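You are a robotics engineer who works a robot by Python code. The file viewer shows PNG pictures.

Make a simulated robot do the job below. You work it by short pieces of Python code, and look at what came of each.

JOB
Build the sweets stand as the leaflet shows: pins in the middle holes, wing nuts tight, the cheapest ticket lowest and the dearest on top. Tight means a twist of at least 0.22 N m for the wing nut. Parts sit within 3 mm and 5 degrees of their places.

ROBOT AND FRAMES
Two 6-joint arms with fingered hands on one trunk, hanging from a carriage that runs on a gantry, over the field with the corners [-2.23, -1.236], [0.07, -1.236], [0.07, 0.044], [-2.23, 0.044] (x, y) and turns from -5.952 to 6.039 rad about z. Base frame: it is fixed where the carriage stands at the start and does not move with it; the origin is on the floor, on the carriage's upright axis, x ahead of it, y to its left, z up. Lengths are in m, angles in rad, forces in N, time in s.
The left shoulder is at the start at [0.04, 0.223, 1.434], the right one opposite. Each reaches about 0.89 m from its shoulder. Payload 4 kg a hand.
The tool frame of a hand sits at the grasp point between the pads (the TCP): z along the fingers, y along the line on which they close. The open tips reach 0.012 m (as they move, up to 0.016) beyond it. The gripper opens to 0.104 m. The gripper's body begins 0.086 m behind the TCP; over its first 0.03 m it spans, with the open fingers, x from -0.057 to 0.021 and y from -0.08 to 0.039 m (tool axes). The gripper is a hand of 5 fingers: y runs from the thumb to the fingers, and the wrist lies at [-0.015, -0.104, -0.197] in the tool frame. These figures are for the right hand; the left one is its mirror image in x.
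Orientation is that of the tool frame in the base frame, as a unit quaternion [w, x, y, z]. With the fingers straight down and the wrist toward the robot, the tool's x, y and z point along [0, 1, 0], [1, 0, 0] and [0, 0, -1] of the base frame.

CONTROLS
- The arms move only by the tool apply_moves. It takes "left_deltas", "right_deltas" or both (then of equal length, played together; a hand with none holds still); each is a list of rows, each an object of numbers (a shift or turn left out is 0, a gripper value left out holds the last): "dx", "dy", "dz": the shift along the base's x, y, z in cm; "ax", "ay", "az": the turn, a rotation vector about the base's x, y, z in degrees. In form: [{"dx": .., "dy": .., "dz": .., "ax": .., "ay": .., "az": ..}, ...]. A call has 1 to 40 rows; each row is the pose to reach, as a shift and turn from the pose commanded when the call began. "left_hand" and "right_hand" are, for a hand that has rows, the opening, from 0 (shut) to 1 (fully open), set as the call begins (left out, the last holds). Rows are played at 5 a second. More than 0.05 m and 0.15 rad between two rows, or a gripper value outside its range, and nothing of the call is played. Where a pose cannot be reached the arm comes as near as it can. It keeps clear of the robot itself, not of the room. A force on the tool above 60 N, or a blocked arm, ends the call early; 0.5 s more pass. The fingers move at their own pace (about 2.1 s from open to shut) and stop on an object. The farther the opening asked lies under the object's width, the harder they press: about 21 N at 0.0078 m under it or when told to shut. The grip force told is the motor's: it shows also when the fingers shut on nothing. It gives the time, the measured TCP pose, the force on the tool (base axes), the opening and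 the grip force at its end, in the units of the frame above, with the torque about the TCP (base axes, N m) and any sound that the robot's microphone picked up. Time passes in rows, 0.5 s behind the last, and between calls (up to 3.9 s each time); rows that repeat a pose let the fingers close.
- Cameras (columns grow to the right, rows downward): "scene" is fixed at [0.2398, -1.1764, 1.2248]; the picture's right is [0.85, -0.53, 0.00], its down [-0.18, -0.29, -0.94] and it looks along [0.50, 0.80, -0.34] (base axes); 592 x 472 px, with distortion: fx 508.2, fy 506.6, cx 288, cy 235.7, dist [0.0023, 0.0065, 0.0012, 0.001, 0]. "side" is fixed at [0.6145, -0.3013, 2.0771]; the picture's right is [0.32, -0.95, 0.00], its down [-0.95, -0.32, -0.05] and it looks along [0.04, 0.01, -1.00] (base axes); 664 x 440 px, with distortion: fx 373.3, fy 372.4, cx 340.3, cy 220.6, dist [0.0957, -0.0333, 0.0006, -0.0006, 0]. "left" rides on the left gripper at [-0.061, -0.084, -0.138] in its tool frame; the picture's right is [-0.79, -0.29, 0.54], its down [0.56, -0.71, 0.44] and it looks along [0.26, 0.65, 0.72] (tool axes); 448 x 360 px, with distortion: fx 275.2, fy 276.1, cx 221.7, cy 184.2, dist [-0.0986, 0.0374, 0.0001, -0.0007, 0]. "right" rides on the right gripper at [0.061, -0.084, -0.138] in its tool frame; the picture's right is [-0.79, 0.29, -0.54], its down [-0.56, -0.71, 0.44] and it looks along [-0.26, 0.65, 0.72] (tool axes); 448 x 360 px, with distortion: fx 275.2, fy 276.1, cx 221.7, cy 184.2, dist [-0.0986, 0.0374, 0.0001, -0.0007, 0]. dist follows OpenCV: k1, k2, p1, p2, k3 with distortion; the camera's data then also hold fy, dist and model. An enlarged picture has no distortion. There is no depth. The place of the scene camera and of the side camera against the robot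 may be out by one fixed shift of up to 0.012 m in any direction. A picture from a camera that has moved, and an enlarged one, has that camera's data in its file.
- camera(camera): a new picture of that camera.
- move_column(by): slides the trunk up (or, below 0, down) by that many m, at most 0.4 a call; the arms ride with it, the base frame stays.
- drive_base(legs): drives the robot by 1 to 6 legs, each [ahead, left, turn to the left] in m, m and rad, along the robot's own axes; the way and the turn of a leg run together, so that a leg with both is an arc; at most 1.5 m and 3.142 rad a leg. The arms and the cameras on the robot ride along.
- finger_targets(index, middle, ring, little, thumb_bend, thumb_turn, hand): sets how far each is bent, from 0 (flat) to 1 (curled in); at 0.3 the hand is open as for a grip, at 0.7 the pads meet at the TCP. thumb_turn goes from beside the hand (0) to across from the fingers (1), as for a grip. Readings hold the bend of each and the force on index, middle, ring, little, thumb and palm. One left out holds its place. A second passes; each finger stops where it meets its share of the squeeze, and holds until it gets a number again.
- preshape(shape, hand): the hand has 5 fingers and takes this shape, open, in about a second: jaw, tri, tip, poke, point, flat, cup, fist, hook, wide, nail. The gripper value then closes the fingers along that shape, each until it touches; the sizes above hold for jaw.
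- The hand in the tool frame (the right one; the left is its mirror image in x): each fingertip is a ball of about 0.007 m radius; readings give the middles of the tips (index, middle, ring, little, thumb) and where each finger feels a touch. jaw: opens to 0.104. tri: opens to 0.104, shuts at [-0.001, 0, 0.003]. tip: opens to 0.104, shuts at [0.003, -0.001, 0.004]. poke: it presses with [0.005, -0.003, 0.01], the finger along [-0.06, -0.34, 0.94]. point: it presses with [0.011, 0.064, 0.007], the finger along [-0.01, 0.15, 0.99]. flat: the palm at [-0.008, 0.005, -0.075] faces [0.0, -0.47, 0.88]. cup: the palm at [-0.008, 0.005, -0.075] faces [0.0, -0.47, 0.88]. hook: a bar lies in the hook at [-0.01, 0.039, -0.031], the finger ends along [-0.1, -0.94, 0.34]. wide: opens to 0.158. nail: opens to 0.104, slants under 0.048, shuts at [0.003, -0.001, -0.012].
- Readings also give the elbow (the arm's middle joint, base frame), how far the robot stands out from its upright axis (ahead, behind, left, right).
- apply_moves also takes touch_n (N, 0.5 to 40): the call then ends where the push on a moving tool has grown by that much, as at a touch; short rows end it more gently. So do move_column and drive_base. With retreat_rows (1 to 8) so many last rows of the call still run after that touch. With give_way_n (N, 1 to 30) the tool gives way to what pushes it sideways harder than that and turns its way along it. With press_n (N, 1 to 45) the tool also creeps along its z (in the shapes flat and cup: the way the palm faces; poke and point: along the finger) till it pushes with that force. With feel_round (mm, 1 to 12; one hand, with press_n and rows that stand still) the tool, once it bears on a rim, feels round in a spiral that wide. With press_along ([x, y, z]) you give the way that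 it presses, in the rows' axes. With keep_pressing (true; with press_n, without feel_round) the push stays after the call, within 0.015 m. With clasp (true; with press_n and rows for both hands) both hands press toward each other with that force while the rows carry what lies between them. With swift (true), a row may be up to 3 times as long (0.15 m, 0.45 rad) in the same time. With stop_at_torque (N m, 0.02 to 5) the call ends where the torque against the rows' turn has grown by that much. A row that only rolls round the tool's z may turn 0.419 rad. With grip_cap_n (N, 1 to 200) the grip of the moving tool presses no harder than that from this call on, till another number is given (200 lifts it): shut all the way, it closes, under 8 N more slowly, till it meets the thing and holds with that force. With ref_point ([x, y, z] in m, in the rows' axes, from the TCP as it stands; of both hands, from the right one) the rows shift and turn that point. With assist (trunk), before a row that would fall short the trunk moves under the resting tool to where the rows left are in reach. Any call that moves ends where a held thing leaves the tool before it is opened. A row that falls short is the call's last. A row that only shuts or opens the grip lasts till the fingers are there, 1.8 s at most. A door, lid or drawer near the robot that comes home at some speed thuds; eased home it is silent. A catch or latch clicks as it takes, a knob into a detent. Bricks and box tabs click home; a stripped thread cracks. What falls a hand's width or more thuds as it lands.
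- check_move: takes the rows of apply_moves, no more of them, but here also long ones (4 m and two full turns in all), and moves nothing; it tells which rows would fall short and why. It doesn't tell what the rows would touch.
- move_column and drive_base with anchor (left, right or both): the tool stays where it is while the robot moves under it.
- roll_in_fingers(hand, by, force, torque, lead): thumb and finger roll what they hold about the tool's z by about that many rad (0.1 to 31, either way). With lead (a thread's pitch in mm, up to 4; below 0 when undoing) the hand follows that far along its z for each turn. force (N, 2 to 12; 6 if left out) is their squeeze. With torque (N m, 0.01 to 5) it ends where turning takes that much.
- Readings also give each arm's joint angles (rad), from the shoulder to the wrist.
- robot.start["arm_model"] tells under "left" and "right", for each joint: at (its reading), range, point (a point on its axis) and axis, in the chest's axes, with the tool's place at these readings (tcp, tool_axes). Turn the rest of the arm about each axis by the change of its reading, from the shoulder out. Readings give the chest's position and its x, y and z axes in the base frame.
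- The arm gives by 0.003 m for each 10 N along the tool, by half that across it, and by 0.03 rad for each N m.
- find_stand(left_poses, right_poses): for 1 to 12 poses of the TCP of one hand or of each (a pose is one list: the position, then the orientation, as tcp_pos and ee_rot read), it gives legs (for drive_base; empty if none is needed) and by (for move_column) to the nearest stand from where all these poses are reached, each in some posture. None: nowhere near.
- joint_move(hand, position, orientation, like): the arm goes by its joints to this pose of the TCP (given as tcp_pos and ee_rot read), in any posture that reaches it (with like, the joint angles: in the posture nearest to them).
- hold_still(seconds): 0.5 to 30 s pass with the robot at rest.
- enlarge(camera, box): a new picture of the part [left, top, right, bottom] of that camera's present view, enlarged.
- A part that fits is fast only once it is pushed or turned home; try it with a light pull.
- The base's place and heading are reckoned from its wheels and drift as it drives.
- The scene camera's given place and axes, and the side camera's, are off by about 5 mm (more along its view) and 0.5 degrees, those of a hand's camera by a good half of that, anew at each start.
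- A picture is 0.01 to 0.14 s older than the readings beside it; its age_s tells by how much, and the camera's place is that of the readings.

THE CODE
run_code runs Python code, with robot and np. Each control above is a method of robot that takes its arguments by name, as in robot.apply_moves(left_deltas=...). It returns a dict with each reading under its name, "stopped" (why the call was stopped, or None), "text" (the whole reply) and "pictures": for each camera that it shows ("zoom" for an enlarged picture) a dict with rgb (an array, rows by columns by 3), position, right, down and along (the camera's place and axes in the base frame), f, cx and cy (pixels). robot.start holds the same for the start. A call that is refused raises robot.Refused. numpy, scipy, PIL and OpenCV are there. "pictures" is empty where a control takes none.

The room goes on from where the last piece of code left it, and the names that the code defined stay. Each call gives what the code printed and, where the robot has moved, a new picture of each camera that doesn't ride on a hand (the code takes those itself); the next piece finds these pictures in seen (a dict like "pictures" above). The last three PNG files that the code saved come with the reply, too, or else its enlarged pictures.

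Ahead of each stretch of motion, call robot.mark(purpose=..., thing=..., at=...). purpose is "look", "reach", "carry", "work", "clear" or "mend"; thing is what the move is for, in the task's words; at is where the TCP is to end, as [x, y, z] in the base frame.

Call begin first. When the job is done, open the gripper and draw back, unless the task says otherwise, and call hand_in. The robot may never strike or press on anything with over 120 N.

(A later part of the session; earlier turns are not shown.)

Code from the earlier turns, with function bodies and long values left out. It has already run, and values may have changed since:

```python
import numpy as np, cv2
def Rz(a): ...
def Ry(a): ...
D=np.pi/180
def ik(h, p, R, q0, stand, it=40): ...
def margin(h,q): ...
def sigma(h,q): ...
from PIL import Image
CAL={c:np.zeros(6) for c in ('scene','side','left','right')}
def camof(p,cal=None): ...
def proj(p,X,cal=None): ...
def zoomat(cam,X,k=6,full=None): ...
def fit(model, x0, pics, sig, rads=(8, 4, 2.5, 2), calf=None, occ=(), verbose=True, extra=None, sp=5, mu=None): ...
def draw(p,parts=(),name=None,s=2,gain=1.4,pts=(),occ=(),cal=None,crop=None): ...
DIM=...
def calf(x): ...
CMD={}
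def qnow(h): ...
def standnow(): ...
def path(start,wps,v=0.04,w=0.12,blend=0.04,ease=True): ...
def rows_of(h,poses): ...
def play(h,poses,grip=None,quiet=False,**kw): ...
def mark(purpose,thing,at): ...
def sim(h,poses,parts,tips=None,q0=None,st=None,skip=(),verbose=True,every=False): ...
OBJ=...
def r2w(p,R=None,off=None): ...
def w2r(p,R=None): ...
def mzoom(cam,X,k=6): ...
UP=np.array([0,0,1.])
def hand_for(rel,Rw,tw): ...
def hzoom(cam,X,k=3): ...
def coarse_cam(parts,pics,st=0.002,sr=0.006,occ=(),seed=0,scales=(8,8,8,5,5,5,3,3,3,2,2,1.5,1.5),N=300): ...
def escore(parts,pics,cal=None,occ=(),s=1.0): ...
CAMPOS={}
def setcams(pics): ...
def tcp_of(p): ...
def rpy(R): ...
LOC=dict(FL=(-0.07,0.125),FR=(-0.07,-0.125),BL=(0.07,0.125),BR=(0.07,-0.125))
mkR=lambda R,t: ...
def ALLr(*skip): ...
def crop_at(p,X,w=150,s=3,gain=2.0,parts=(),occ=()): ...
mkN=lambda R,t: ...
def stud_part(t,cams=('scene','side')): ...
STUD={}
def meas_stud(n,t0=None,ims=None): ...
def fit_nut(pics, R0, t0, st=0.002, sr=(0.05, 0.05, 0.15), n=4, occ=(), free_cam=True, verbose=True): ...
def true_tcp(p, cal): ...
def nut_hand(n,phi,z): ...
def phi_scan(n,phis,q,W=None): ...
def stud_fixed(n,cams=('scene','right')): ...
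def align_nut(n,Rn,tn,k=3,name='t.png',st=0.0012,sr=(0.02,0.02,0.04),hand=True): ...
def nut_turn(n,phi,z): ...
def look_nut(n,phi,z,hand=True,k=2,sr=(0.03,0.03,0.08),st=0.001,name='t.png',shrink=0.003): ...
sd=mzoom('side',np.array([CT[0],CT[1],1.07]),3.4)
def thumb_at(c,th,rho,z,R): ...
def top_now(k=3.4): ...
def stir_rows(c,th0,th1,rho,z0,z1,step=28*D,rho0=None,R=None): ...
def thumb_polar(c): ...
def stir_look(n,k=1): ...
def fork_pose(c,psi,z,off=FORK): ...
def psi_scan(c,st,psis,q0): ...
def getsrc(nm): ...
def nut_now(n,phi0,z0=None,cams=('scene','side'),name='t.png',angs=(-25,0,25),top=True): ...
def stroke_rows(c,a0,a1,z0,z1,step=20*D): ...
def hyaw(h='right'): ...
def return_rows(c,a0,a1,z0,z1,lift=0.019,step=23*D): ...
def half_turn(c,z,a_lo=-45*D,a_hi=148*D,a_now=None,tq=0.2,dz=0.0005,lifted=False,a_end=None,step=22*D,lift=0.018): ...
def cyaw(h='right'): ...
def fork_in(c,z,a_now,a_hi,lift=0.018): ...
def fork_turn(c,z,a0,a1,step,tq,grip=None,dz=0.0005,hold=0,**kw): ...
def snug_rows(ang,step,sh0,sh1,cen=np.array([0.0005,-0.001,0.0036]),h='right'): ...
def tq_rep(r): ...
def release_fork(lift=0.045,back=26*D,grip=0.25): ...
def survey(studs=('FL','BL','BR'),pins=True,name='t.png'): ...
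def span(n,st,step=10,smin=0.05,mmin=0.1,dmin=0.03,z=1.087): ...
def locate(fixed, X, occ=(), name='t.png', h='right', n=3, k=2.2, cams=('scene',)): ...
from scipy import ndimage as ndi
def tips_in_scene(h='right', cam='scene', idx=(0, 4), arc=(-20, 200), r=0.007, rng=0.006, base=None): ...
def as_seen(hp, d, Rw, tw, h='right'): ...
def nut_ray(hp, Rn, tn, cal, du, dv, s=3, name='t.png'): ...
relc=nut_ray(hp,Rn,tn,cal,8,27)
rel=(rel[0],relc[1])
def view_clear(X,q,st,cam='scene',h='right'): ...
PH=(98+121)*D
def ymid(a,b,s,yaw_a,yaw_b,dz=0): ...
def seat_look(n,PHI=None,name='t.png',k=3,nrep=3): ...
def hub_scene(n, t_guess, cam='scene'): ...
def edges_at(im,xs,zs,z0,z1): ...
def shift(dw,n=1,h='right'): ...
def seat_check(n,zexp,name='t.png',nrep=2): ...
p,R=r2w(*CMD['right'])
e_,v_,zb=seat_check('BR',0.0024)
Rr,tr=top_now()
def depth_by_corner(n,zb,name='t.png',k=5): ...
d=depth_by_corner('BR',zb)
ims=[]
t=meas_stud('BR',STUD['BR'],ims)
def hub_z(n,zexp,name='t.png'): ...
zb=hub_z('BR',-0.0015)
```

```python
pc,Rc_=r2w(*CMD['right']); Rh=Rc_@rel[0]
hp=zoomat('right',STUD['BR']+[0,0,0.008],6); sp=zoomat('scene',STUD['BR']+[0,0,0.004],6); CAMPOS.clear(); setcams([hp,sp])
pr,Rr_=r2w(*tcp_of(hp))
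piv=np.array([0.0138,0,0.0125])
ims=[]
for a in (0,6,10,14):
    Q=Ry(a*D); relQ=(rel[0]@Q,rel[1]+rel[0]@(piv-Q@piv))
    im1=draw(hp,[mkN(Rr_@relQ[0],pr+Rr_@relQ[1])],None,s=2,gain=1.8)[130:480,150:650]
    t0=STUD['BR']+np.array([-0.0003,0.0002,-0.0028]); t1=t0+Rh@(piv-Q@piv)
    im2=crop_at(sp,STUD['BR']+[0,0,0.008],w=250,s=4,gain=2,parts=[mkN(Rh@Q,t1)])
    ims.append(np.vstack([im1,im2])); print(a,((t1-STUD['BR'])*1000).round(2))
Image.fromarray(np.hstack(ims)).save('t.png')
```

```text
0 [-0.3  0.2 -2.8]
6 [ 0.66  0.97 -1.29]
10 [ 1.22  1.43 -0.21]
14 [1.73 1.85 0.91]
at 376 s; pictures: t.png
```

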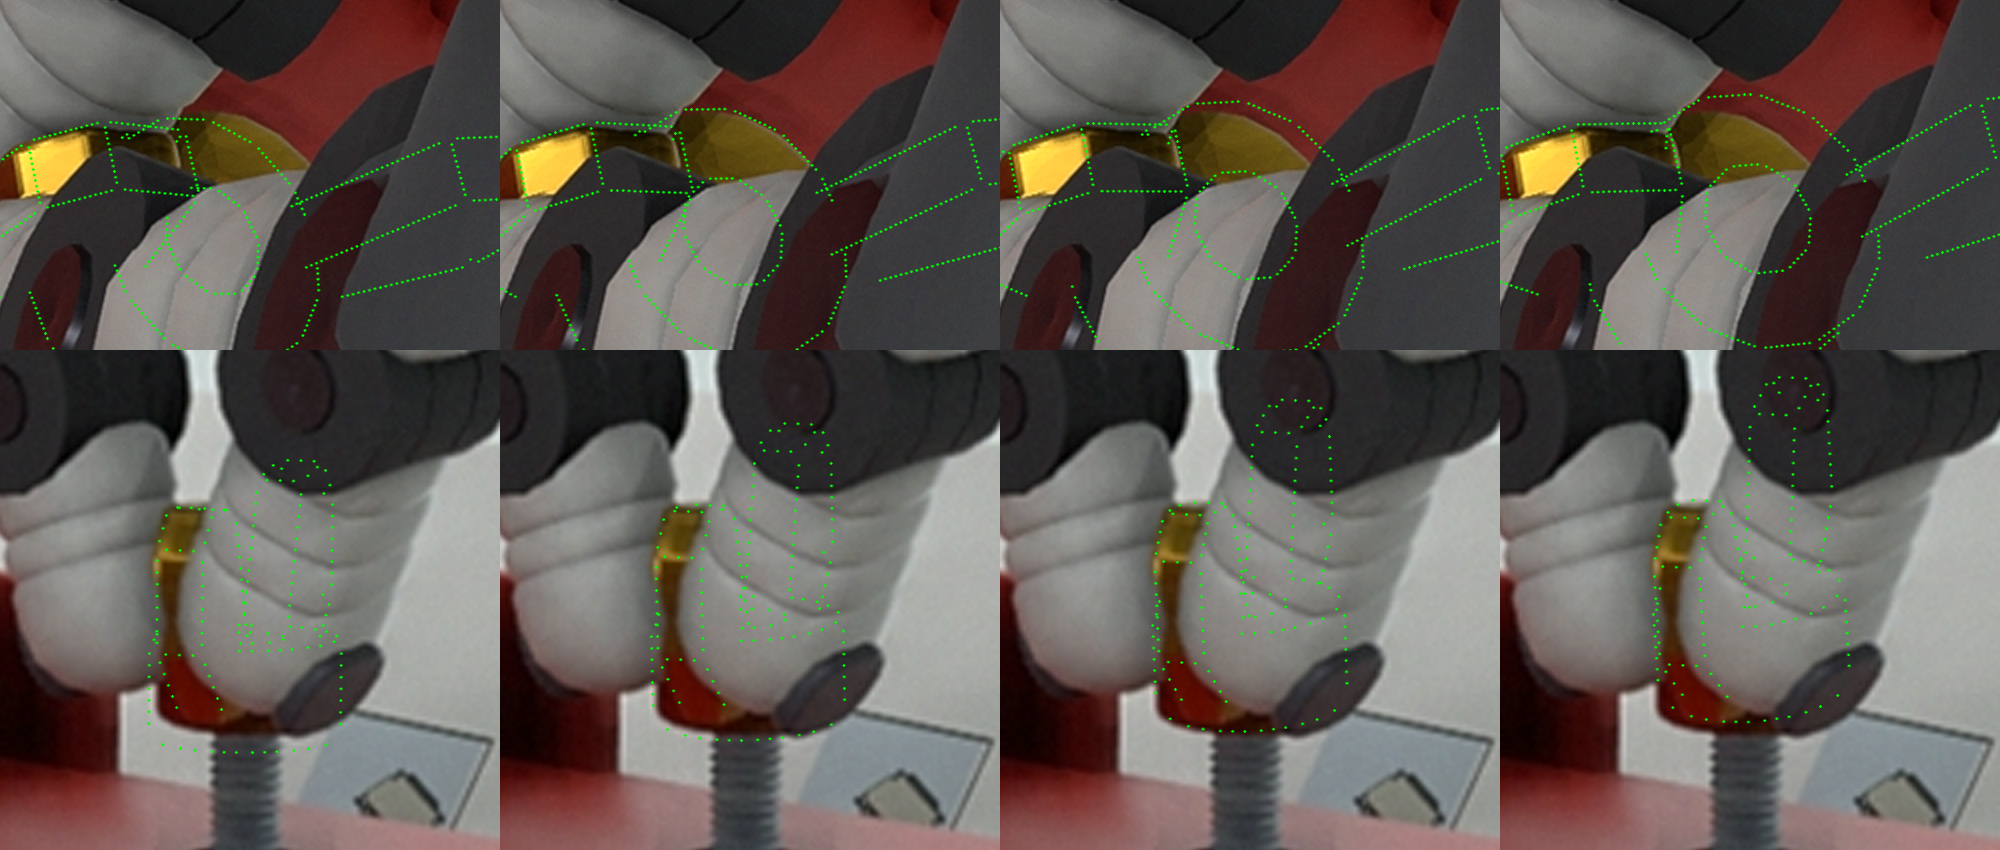

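```python
Q=Ry(9.5*D); rel=(rel[0]@Q,rel[1]+rel[0]@(piv-Q@piv))
pc,Rc_=r2w(*CMD['right']); Rn=Rc_@rel[0]; tcmd=pc+Rc_@rel[1]; print(rpy(Rn),(tcmd-STUD['BR'])*1000)
u=-Rz(PH)[:,0]   # far side
# true place of the nut now (estimate) and the offset between commanded and true
tn=STUD['BR']+np.array([-0.0003,0.0002,0])+u*0.0026+e_*0.0+[0,0,-0.0003]
tn=tn+e_*(0.0002-(tn-STUD['BR'])@e_)*0   # keep
OFFN=tn-tcmd; print(OFFN*1000,(tn-STUD['BR'])@e_*1000)
SC=STUD['BR']+np.array([-0.0003,0.0002,0])
def nut_cmd(s,z,tilt,phi=None,lat=0):
    R=Rz(PH if phi is None else phi)@Ry(tilt*D); return hand_for(rel,R,SC+u*s+np.cross(u,UP)*lat+[0,0,z]-OFFN)
q=qnow('right'); st=standnow()
for tilt in (9.5,5,0):
    q,e=ik('right',*nut_cmd(0,0,tilt),q,st,40); print(tilt,q.round(2),e,sigma('right',q),margin('right',q))
for a in range(0,-200,-20):
    q,e=ik('right',*nut_cmd(0,-0.008,0,PH+a*D),q,st,40); print(a,q.round(2),round(e,4),round(sigma('right',q),3),round(margin('right',q),2))
```

```text
[   0.     9.5 -141. ] [-1.0501 -0.7388  0.6491]
[ 2.7707  2.575  -0.9491] 0.37860968468953166
9.5 [ 0.22  0.93  1.24  1.53 -1.21 -1.07] 5.2941921993042575e-05 0.06289108400718892 0.8004205977409711
5 [ 0.32  0.88  1.16  1.46 -1.32 -1.05] 3.0246966601242736e-05 0.05966028275422462 0.684203715675548
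0 [ 0.43  0.84  1.04  1.37 -1.44 -1.05] 6.655073916121911e-05 0.05350294983129461 0.5639484326540902
0 [ 0.44  0.82  1.01  1.36 -1.44 -1.07] 0.0 0.052 0.57
-20 [ 0.19  0.9   1.3   1.37 -1.13 -0.61] 0.0 0.068 0.88
-40 [ 0.02  0.92  1.5   1.12 -0.91 -0.07] 0.0 0.075 1.01
-60 [-0.04  0.85  1.6   0.72 -0.9   0.48] 0.0 0.084 0.91
-80 [-0.01  0.73  1.63  0.36 -1.05  0.89] 0.0 0.099 0.88
-100 [ 0.08  0.6   1.59  0.09 -1.24  1.18] 0.0 0.108 0.77
-120 [ 0.19  0.48  1.49 -0.13 -1.42  1.42] 0.0 0.113 0.59
-140 [ 0.33  0.4   1.33 -0.27 -1.58  1.67] 0.0 0.111 0.42
-160 [ 0.48  0.35  1.13 -0.34 -1.72  1.93] 0.0 0.098 0.29
-180 [ 0.64  0.34  0.86 -0.34 -1.81  2.22] 0.0 0.073 0.2
at 376 s; pictures: none, as the robot has not moved
```

```python
OFFN=OFFN-0.0005*e_
mark('work','wing nut',nut_cmd(0,-0.008,0)[0])
ps=[nut_cmd(0.0015,0.0012,9.5),nut_cmd(-0.0018,0.0012,9.5),nut_cmd(-0.0018,-0.0004,9.5),nut_cmd(-0.0009,-0.0007,9.5),nut_cmd(0.0,-0.0009,9.5),nut_cmd(0.0008,-0.001,9.5)]
r=play('right',ps)
def tilt_look(n,s,z,tilts,name='t.png',phi=None):
    hp=zoomat('right',STUD[n]+[0,0,0.008],6); sp=zoomat('scene',STUD[n]+[0,0,0.004],6); CAMPOS.clear(); setcams([hp,sp])
    pr,Rr_=r2w(*tcp_of(hp)); pc,Rc_=r2w(*CMD['right']); Rh=Rc_@rel[0]; t0=pc+Rc_@rel[1]+OFFN; ims=[]
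    for a in tilts:
        Q=Ry(a*D); relQ=(rel[0]@Q,rel[1]+rel[0]@(piv-Q@piv))
        im1=draw(hp,[mkN(Rr_@relQ[0],pr+Rr_@relQ[1])],None,s=2,gain=1.8)[130:480,100:700]
        t1=t0+Rh@(piv-Q@piv); im2=crop_at(sp,STUD[n]+[0,0,0.004],w=300,s=4,gain=2,parts=[mkN(Rh@Q,t1)])
        ims.append(np.vstack([im1,im2])); print(a,((t1-STUD[n])*1000).round(2))
    Image.fromarray(np.hstack(ims)).save(name)
    im,xs,zs,e_,v_=hub_scene(n,STUD[n]+[0,0,0.004]); z0=t0[2]-STUD[n][2]
    print('hub',[(float(a),float(b)) for a,b in edges_at(im,xs,zs,z0+0.0008,z0+0.002)],'stud',[(float(a),float(b)) for a,b in edges_at(im,xs,zs,-0.0105,min(-0.005,z0-0.002))])
tilt_look('BR',0,0,(0,3,6))
```

```text
t=377.5 right p [ 0.7923 -0.3678  1.0952] err mm [0.7 0.3 0.2] deg [0.21 0.22 0.28] F [-1.0, -1.3, 2.2] T [0.01, -0.03, 0.05] w 0.0 g 7.9 ff [8.9, 0.0, 0.0, 0.0, 9.1, 0.1] q [ 0.22  0.92  1.24  1.53 -1.21 -1.08] chest z 1.5294 stopped None
    {'right_touch': [[0.0044, 0.0013, 0.0034], None, None, None, [0.0022, -0.0025, 0.0033]], "right joints allow a turn about the tool's z of": [3.665, -0.698]}
0 [ 0.32  0.7  -1.  ]
3 [ 0.71  1.02 -0.17]
6 [1.07 1.31 0.69]
hub [(-8.4, 2.4), (-7.65, 9.4), (2.4, 2.5), (8.75, 6.3)] stud [(-11.5, 1.4), (-3.7, 4.4), (1.6, 3.7), (8.55, 1.3), (15.3, 1.4)]
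at 378 s; pictures: scene, side, t.png
```

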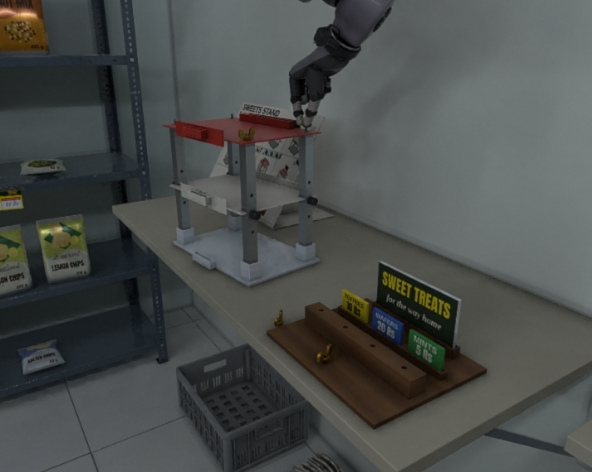

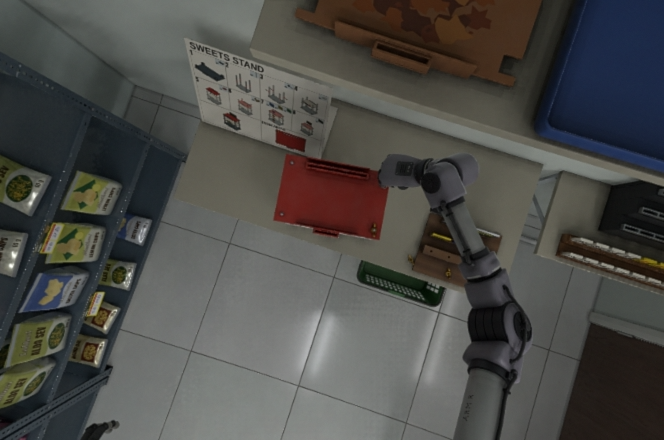

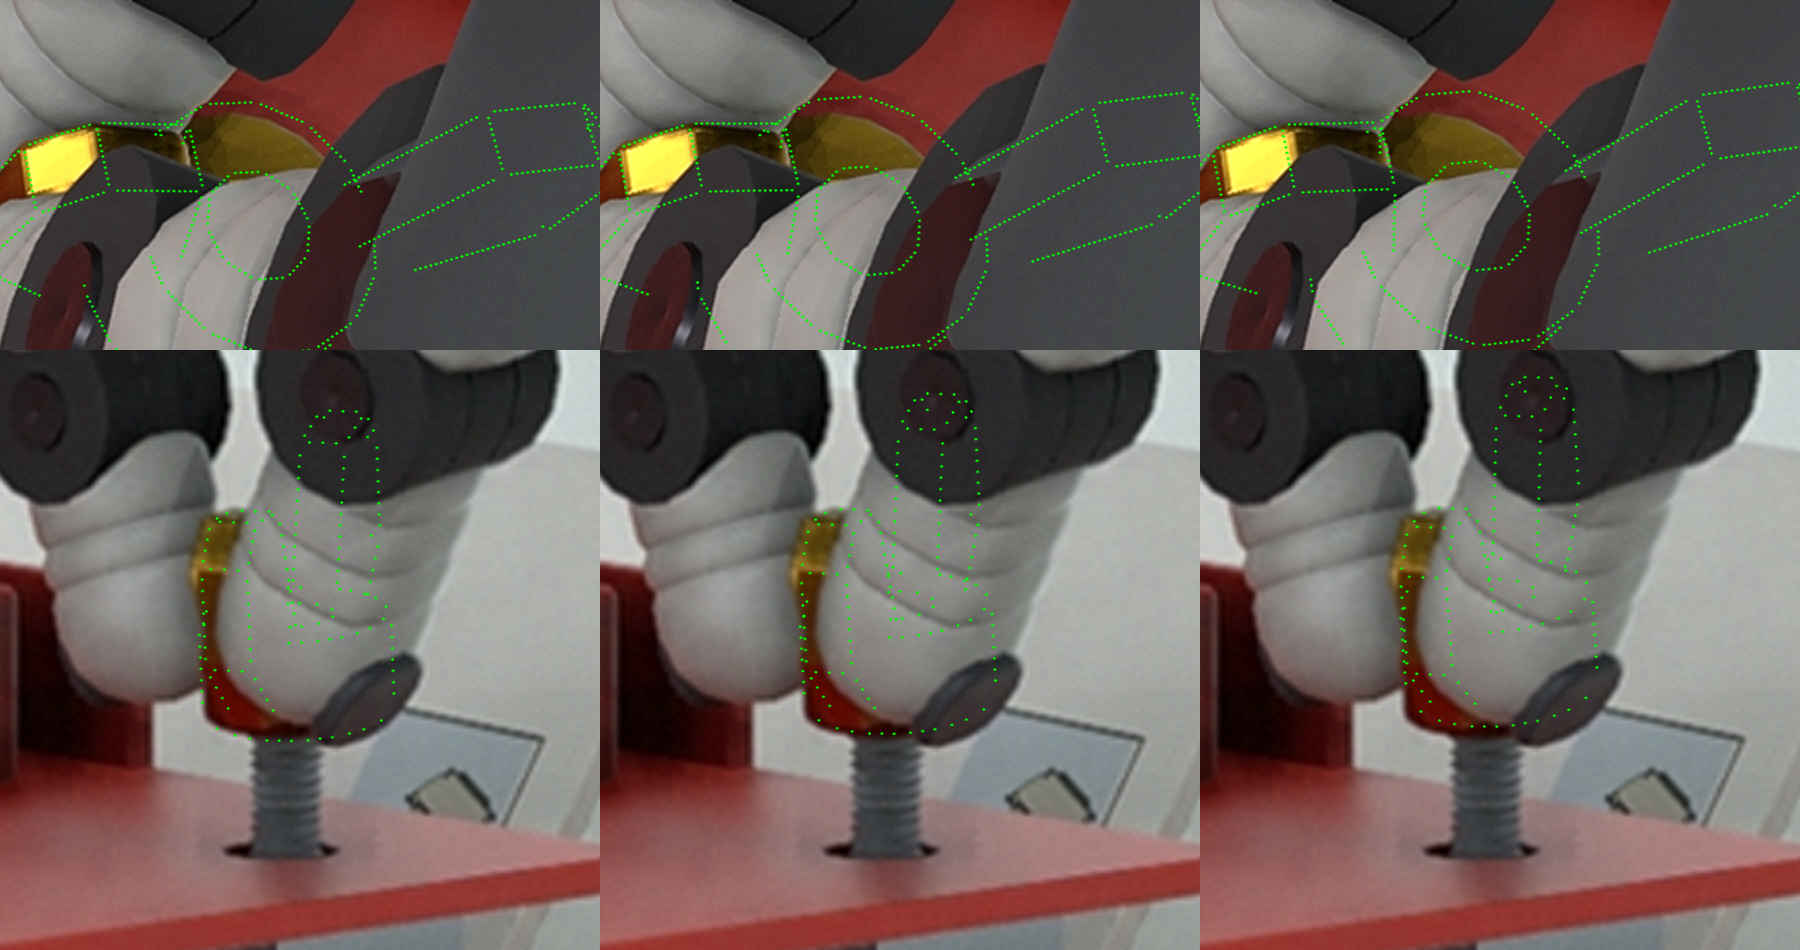

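```python
Q=Ry(2*D); rel=(rel[0]@Q,rel[1]+rel[0]@(piv-Q@piv))
hp=zoomat('right',STUD['BR']+[0,0,-0.004],3.2); pr,Rr_=r2w(*tcp_of(hp))
im=cv2.resize(np.clip(hp['rgb']*2.0,0,255).astype(np.uint8),None,fx=3,fy=3,interpolation=cv2.INTER_CUBIC)
for (dx,dy,dz),col in [((0,0,0.003),(255,0,0)),((0,0,0.02),(0,255,0)),((0,0,0.035),(0,255,255)),((0.012,0,0.012),(255,255,0)),((0.008,0,0.018),(255,0,255))]:
    # stud tip and foot in the nut's frame
    A=[pr+Rr_@(rel[1]+rel[0]@np.array([dx,dy,-dz-h])) for h in (0,0.012)]
    U=((proj(hp,np.array(A))+0.5)*3).astype(int); cv2.line(im,tuple(U[0].tolist()),tuple(U[1].tolist()),col,2); cv2.circle(im,tuple(U[0].tolist()),30,col,1)
Image.fromarray(im).save('t.png')
```

```text
at 378 s; pictures: t.png
```

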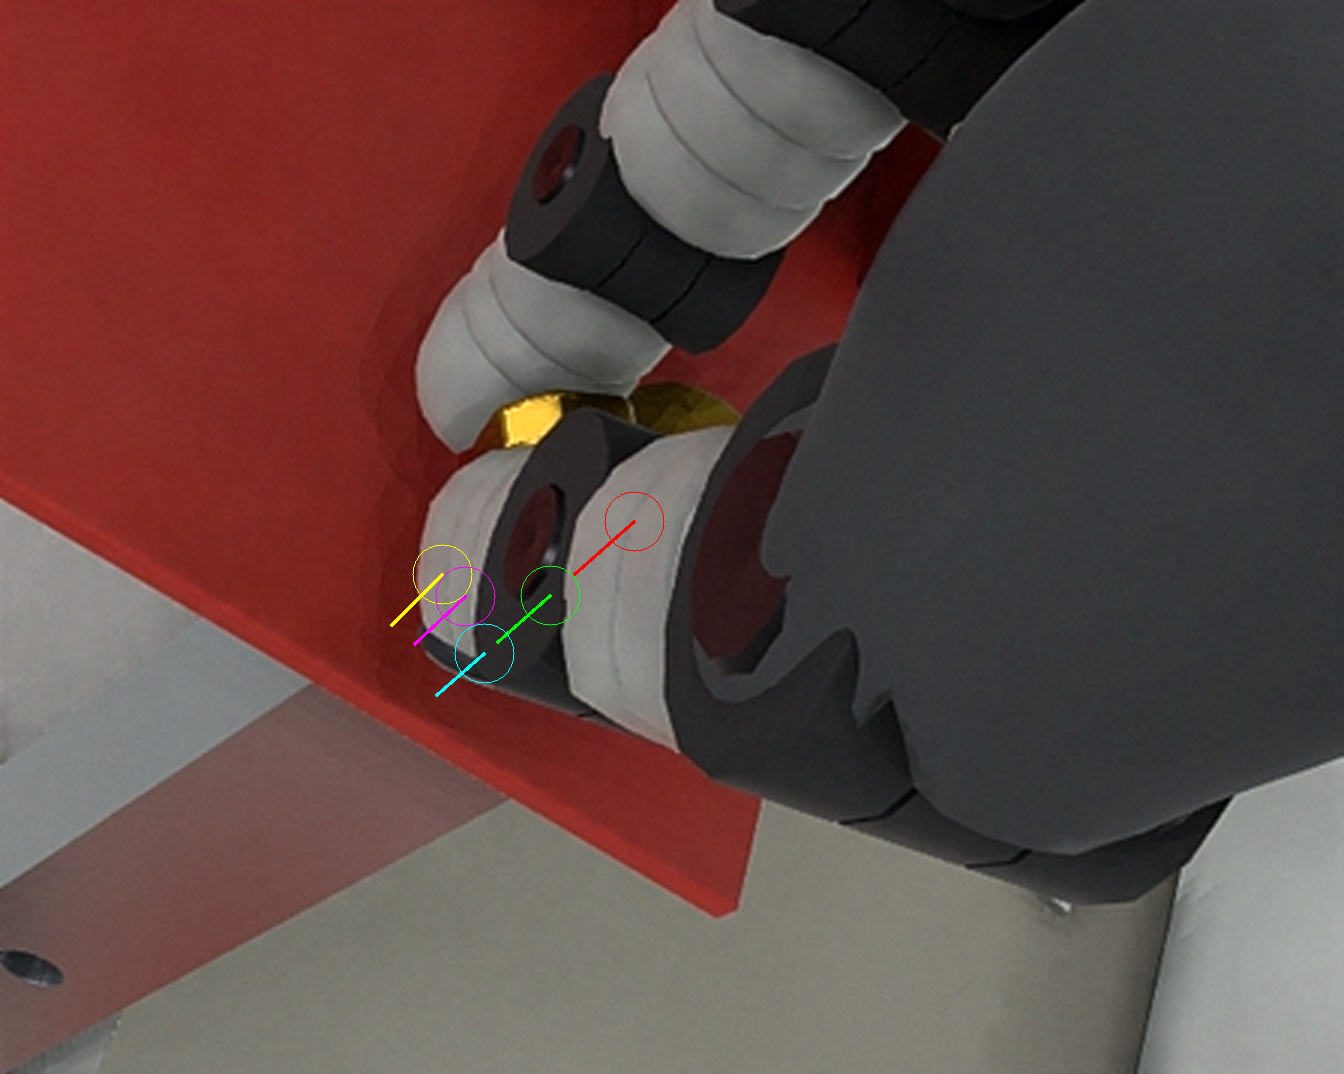

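```python
PH2=PH-84*D
def nut_at(dw,phi,tilt=0): return hand_for(rel,Rz(phi)@Ry(tilt*D),SC+np.array(dw)-OFFN)
hv=nut_at(-0.018*Rz(PH2)[:,0]+[0,0,0.012],PH2)
mark('mend','wing nut',hv[0])
p0,R0=CMD['right']
ps=path(CMD['right'],[(p0+[0,0,0.012],R0),hv],v=0.03,w=0.14,blend=0.006)
sim('right',ps,ALLr('nut3'))
cm=robot.check_move(right_deltas=rows_of('right',ps)); print(cm['text'][:100])
if 'every row' in cm['text']:
    r=play('right',ps)
    pc,Rc_=r2w(*CMD['right']); Rh=Rc_@rel[0]; th=pc+Rc_@rel[1]+OFFN
    sp=mzoom('scene',th+[0,0,0.0],6); sp['sph'][:,3]-=0.002; CAMPOS.clear(); setcams([sp])
    R1,t1,_=fit_nut([sp],Rh,th,n=4,st=0.0015,sr=(0.04,0.04,0.04),occ=[OBJ['red']]); print((t1-th)*1000,rpy(Rh))
    hp=zoomat('right',(th+STUD['BR'])/2+[0,0,0.004],5); setcams([hp]); pr,Rr_=r2w(*tcp_of(hp))
    ima=draw(hp,[mkN(Rr_@rel[0],pr+Rr_@rel[1])],None,s=3,gain=2.0)
    Image.fromarray(ima).save('t2.png')
    Image.fromarray(crop_at(sp,th+[0,0,0.002],w=560,s=4,gain=2,parts=[mkN(R1,t1),stud_fixed('BR')],occ=[OBJ['red']])).save('t.png')
```

```text
{'n': 13, 'err': np.float64(0.0), 'margin': np.float64(0.81), 'sigma': np.float64(0.063), 'dq': np.float64(0.23), 'clear': (6, 0.0179, 'PBR', 'tip'), 'q': array([-0.03,  0.81,  1.65,  0.43, -1.06,  0.99])}
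every row is in reach
right fingertips at the last pose, as now bent (base frame): [[0.808, -0.359, 
t=380.6 right p [ 0.8065 -0.3666  1.1117] err mm [ 1.4 -0.7  1.9] deg [0.13 0.04 0.21] F [0.2, 0.9, -0.1] T [0.01, -0.01, 0.01] w 0.0 g 7.3 ff [8.2, 0.1, 0.1, 0.1, 8.2, 0.0] q [-0.03  0.82  1.65  0.44 -1.06  0.99] chest z 1.5294 stopped None
    {'right_touch': [[0.0039, 0.0008, 0.0042], None, None, None, [0.0025, -0.003, 0.0031]], "right joints allow a turn about the tool's z of": [2.094, -1.92]}
114 [ 0.8168 -0.3738  1.0922] [  2.22 -10.35 133.15]
112 [ 0.817  -0.3736  1.0922] [  2.33 -10.53 133.05]
112 [ 0.817  -0.3735  1.0921] [  2.47 -10.36 132.36]
112 [ 0.817  -0.3735  1.0921] [  2.37 -10.49 132.66]
[-1.8116  0.7014 -2.014 ] [  0.   0. 135.]
at 381 s; pictures: scene, side, t2.png, t.png
```

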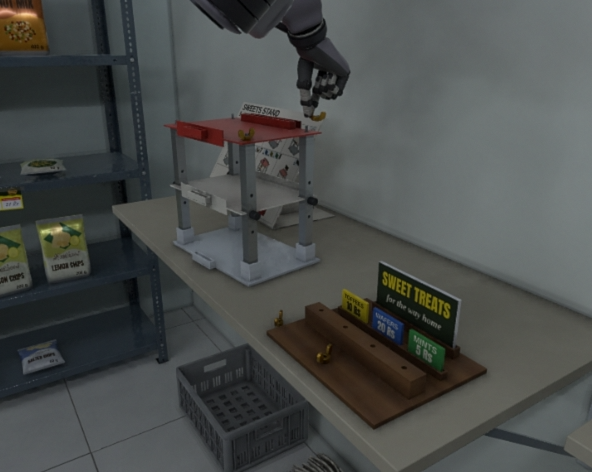

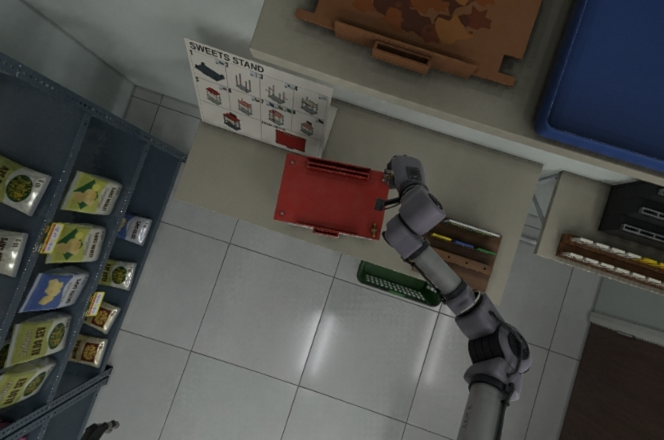

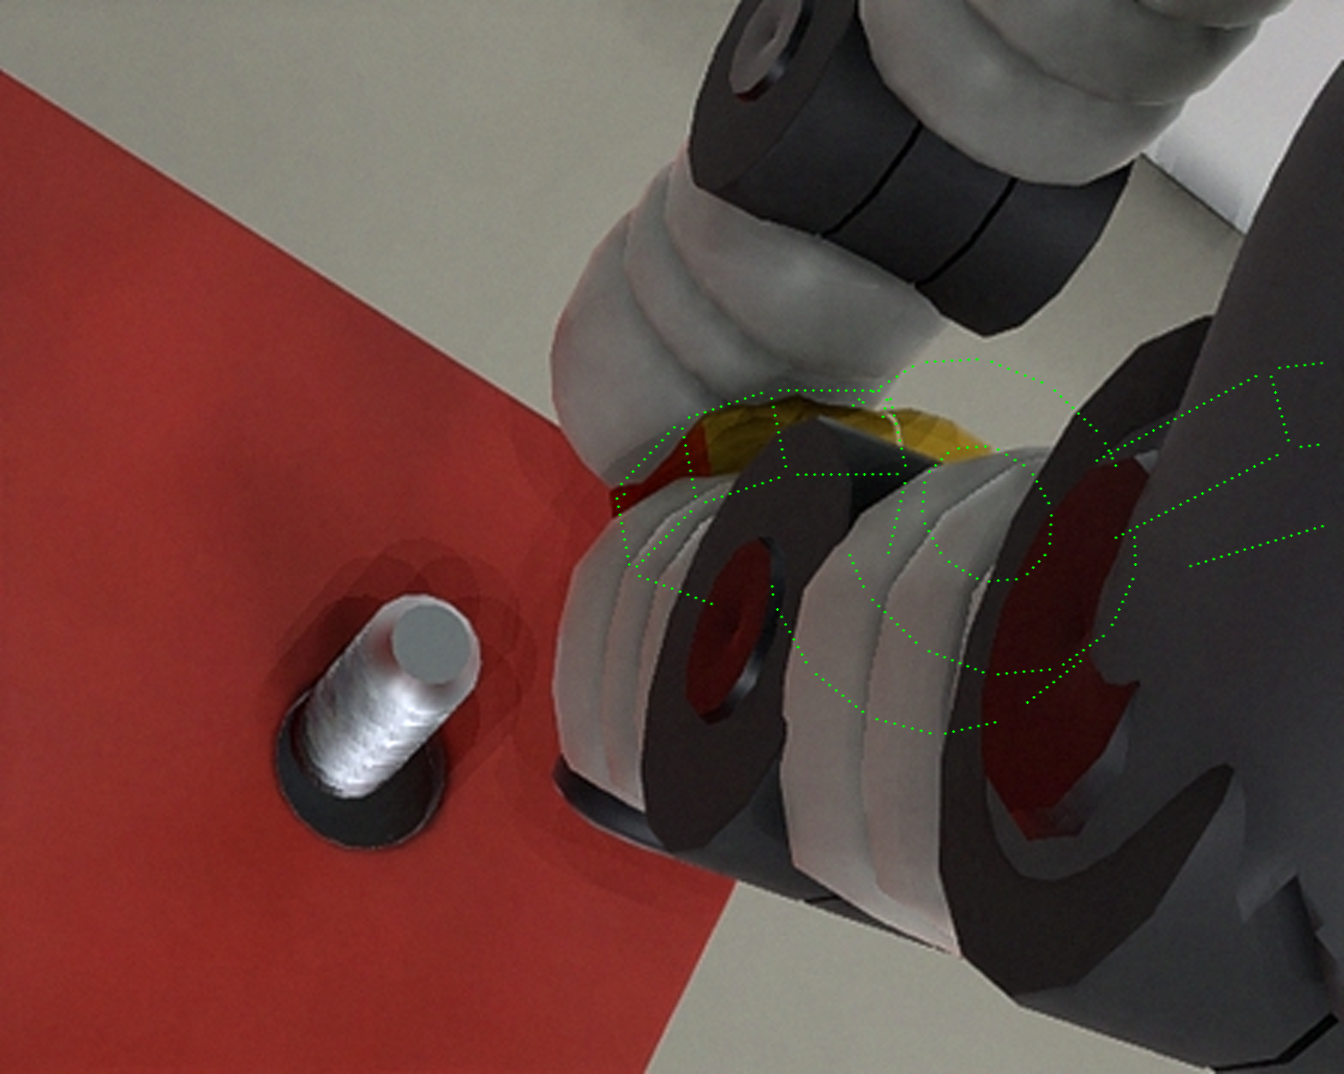

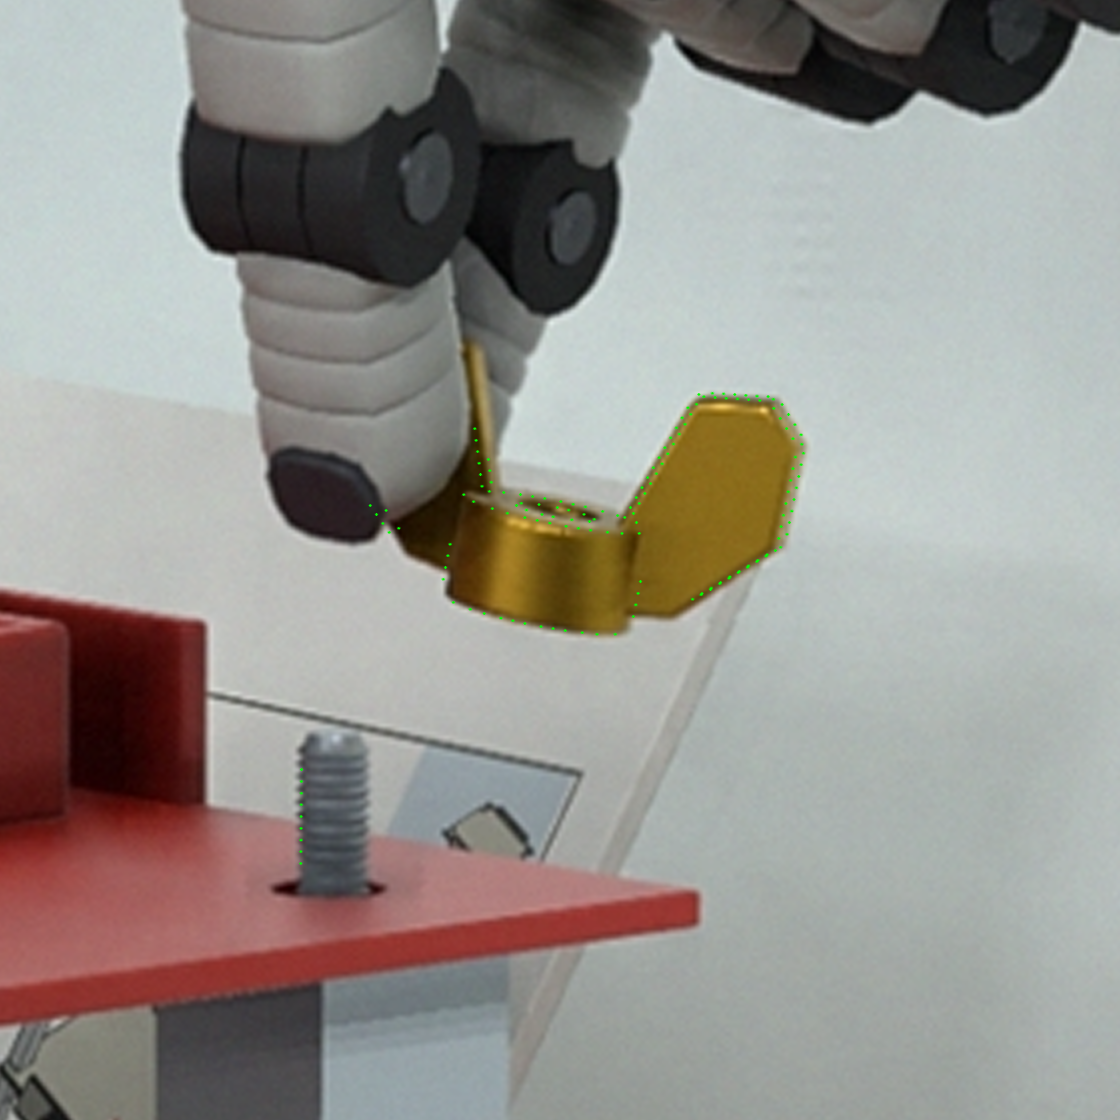

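```python
rel=(Rc_.T@R1,relc[1])
OFFN=t1-(pc+Rc_@rel[1]); print(OFFN*1000)
hv=nut_at(-0.015*Rz(PH2)[:,0]+[0,0,0.007],PH2)
r=play('right',path(CMD['right'],[hv],v=0.03,w=0.1))
def both_look(n,guess_px=None,name='t.png'):
    global rel
    pc,Rc_=r2w(*CMD['right']); Rh=Rc_@rel[0]; th=pc+Rc_@rel[1]+OFFN
    sp=mzoom('scene',th,6); sp['sph'][:,3]-=0.002; CAMPOS.clear(); setcams([sp])
    R1,t1,_=fit_nut([sp],Rh,th,n=3,st=0.0012,sr=(0.03,0.03,0.03),occ=[OBJ['red']],verbose=False); print('scene nut',((t1-STUD[n])*1000).round(2),rpy(R1),'d',((t1-th)*1000).round(2))
    hp=zoomat('right',(th+STUD[n])/2+[0,0,0.004],6); setcams([hp]); pr,Rr_=r2w(*tcp_of(hp))
    Image.fromarray(crop_at(sp,th+[0,0,0.002],w=500,s=4,gain=2,parts=[mkN(R1,t1),stud_fixed(n)],occ=[OBJ['red']])).save(name)
    return R1,t1,sp,hp
R1,t1,sp,hp=both_look('BR')
pc,Rc_=r2w(*CMD['right']); pr,Rr_=r2w(*tcp_of(hp))
rel2=nut_ray(hp,Rr_@Rc_.T@R1,pr+Rr_@rel[1],CAL,0,0,name='t2.png'); print(rel2[1]*1000,rel[1]*1000)
sd=zoomat('side',STUD['BR'],6); Image.fromarray(crop_at(sd,STUD['BR'],w=400,s=8,gain=2,parts=[stud_part(STUD['BR'])])).save('t3.png')
```

```text
[ 2.505   1.6014 -0.4627]
t=381.9 right p [ 0.8032 -0.3616  1.1055] err mm [1.1 1.4 0.4] deg [ 0.08 -0.04  0.14] F [-0.3, 0.8, -0.2] T [-0.01, 0.01, -0.01] w 0.0 g 7.8 ff [7.8, 0.0, 0.0, 0.0, 7.8, 0.0] q [-0.02  0.7   1.66  0.16 -1.08  0.93] chest z 1.5294 stopped None
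    {'right_touch': [[0.0042, 0.0001, 0.0039], None, None, None, [0.0021, -0.0028, 0.0035]], "right joints allow a turn about the tool's z of": [2.443, -2.269]}
scene nut [  9.59 -10.13   6.  ] [  0.08  -0.7  135.18] d [-0.72  0.28 -1.  ]
ray fit [ 0.26  0.5  -0.75] 171
[-9.1668  5.2467 15.5378] [-9.1698  5.1712 15.6046]
Traceback (most recent call last):
  File "code211", line 16, in <module>
    sd=zoomat('side',STUD['BR'],6); Image.fromarray(crop_at(sd,STUD['BR'],w=400,s=8,gain=2,parts=[stud_part(STUD['BR'])])).save('t3.png')
                                                                                                  ~~~~~~~~~^^^^^^^^^^^^
  File "code149", line 4, in stud_part
    E,O=cyl_edges(np.eye(3),t,[(0.0028,-0.011,0,0,1,0.0008)],list(cams))
        ~~~~~~~~~^^^^^^^^^^^^^^^^^^^^^^^^^^^^^^^^^^^^^^^^^^^^^^^^^^^^^^^
KeyError: 'side'
at 382 s; pictures: scene, side, t.png, t2.png
```

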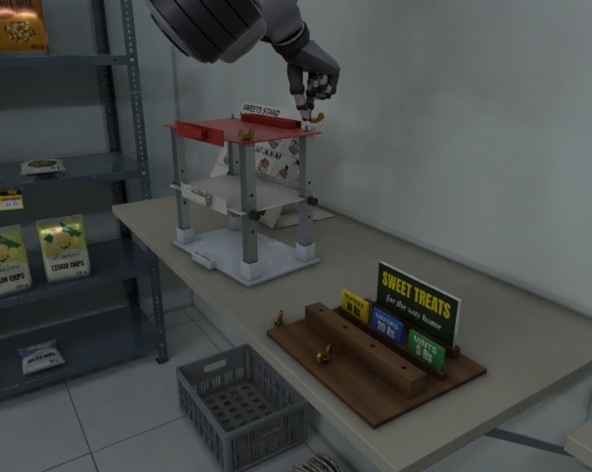

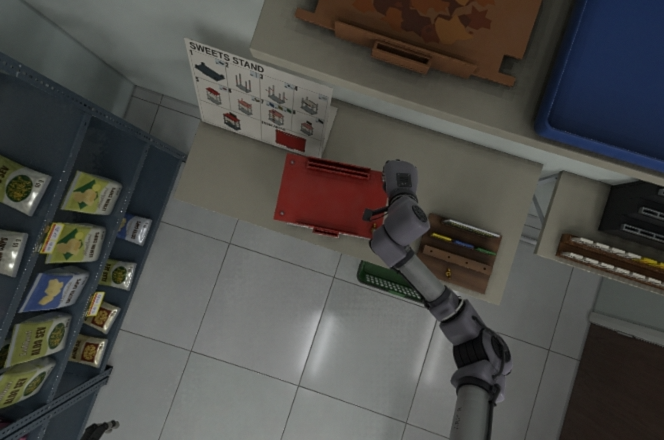

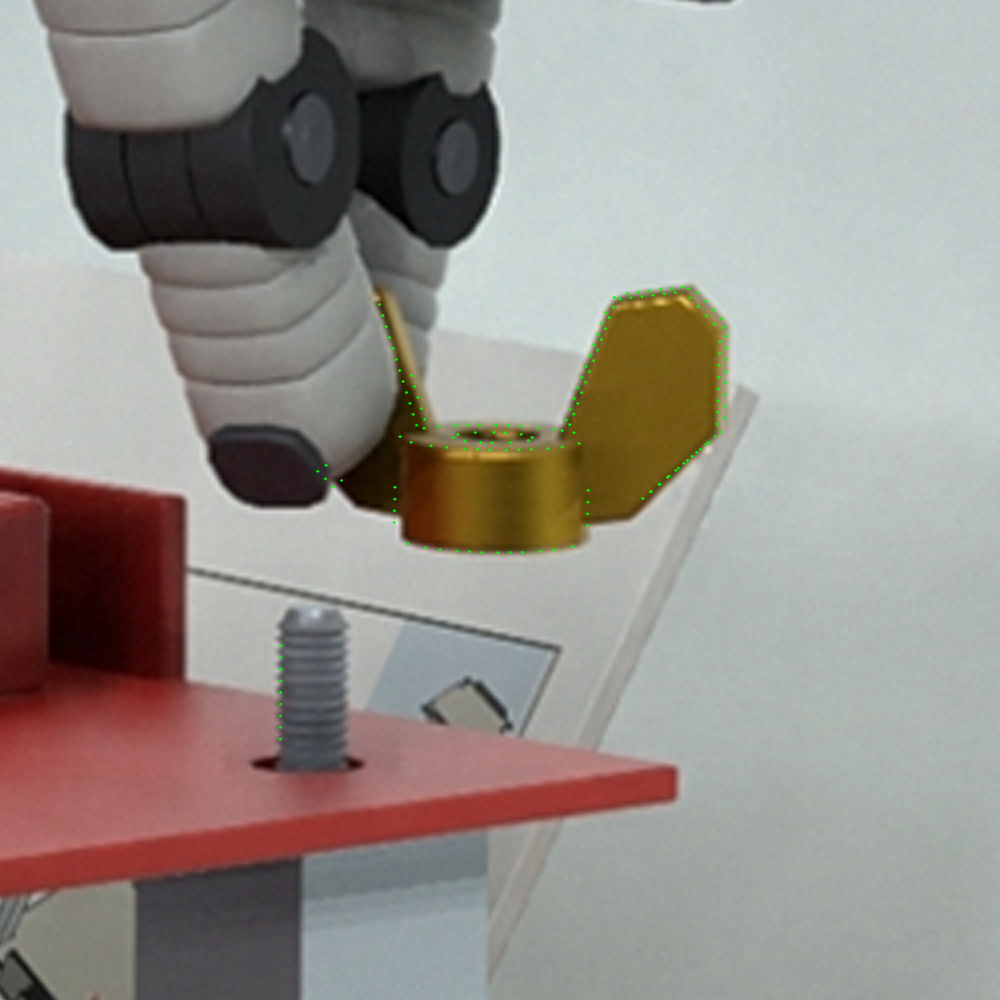

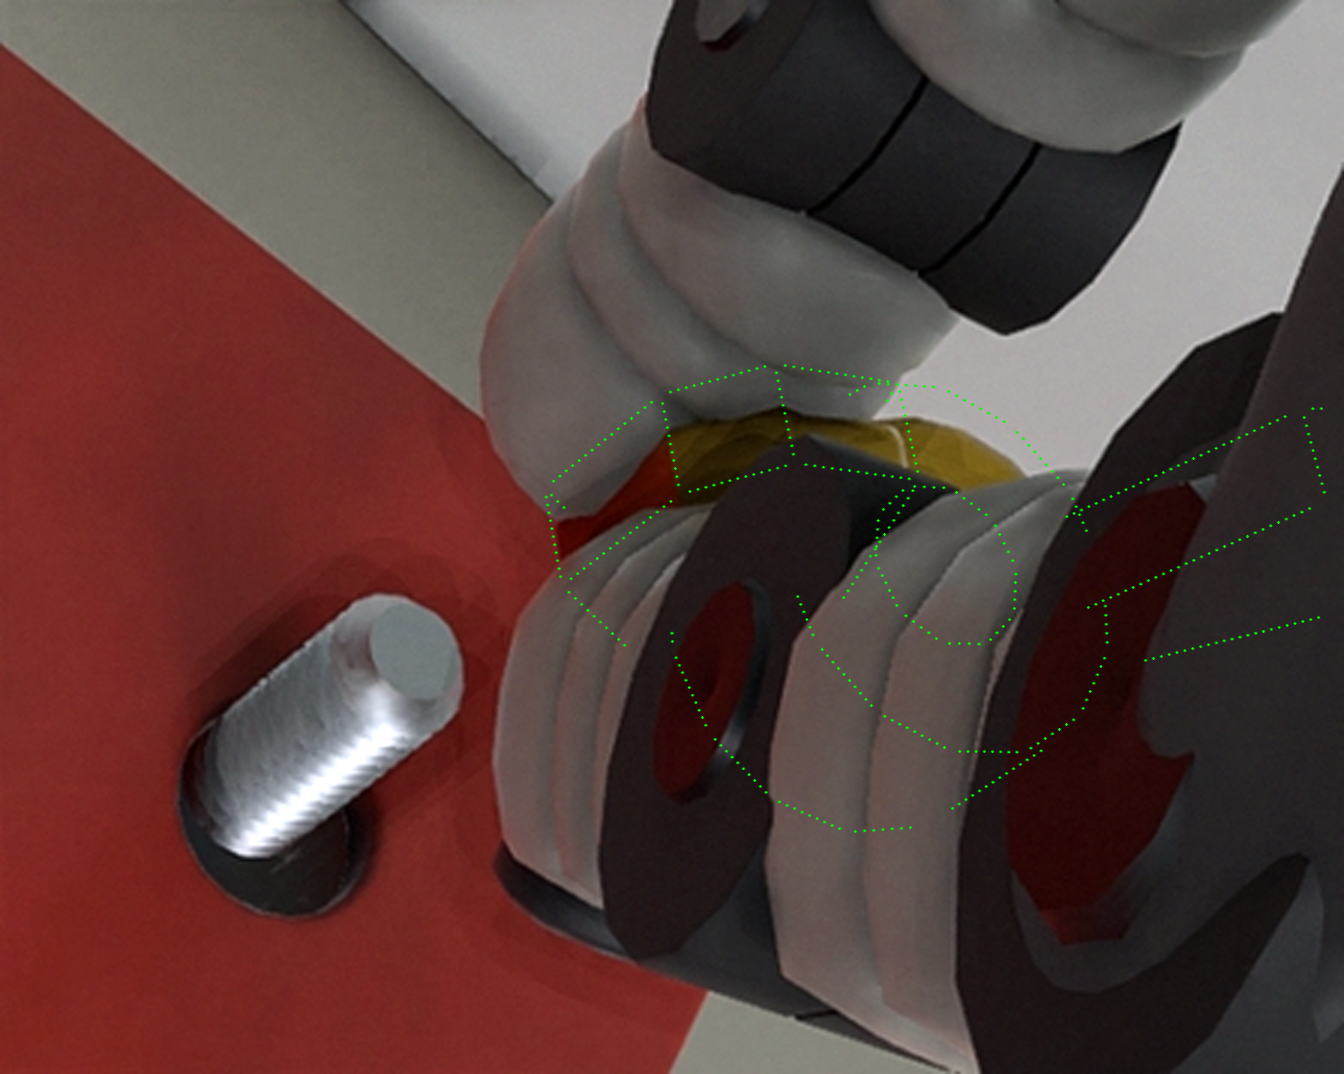

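```python
CAMPOS.clear(); setcams([hp])
rel2=nut_ray(hp,Rr_@Rc_.T@R1,pr+Rr_@rel[1],CAL,-3,31,name='t2.png'); print(rel2[1]*1000,rel[1]*1000)
def ray_of(p,uv):
    o,Rc=camof(p); d=Rc@np.array([(uv[0]-p['cx'])/p['f'],(uv[1]-p['cy'])/p['f'],1]); return o,d/np.linalg.norm(d)
def stud_rel(hp,relt,px,zn,s=3):
    # nut minus stud tip, from one hand picture and the nut's height over the tip
    pr,Rr_=r2w(*tcp_of(hp)); tn_=pr+Rr_@relt; o,d=ray_of(hp,(np.array(px)+0.5)/s-0.5); X=o+d*(tn_[2]-zn-o[2])/d[2]; return tn_-X
im,xs,zs,e_,v_=hub_scene('BR',STUD['BR']+[0,0,0.006])
k=np.abs(xs+0.0003)<0.001; pr_=im[:,k].astype(float).mean(1); g=np.linalg.norm(ndi.gaussian_filter1d(pr_,3,axis=0,order=1),axis=1); m=np.abs(zs)<0.002; print('tip far edge z',zs[m][g[m].argmax()]*1000)
print('stud',edges_at(im,xs,zs,-0.007,-0.002))
for zn in (0.0055,0.006,0.0065):
    d=stud_rel(hp,rel2[1],(412,651),zn); print((d*1000).round(2),'lat %.2f depth %.2f'%(d@e_*1000,d@v_*1000))
print('scene lat',(t1-STUD['BR'])@e_*1000,'depth assumed',(t1-STUD['BR'])@v_*1000)
```

```text
ray fit [0.35 2.5  1.75] 247
[-10.0599   4.2669  16.0992] [-9.1698  5.1712 15.6046]
tip far edge z 1.4499999999999253
stud [(np.float64(-10.4), np.float64(8.2)), (np.float64(-3.0), np.float64(6.4)), (np.float64(2.4), np.float64(4.4))]
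[  8.54 -12.98   5.5 ] lat 14.39 depth -5.87
[  8.18 -12.92   6.  ] lat 14.06 depth -6.01
[  7.82 -12.85   6.5 ] lat 13.72 depth -6.16
scene lat 13.636599142461916 depth assumed -2.9181595798822455
at 382 s; pictures: t2.png
```

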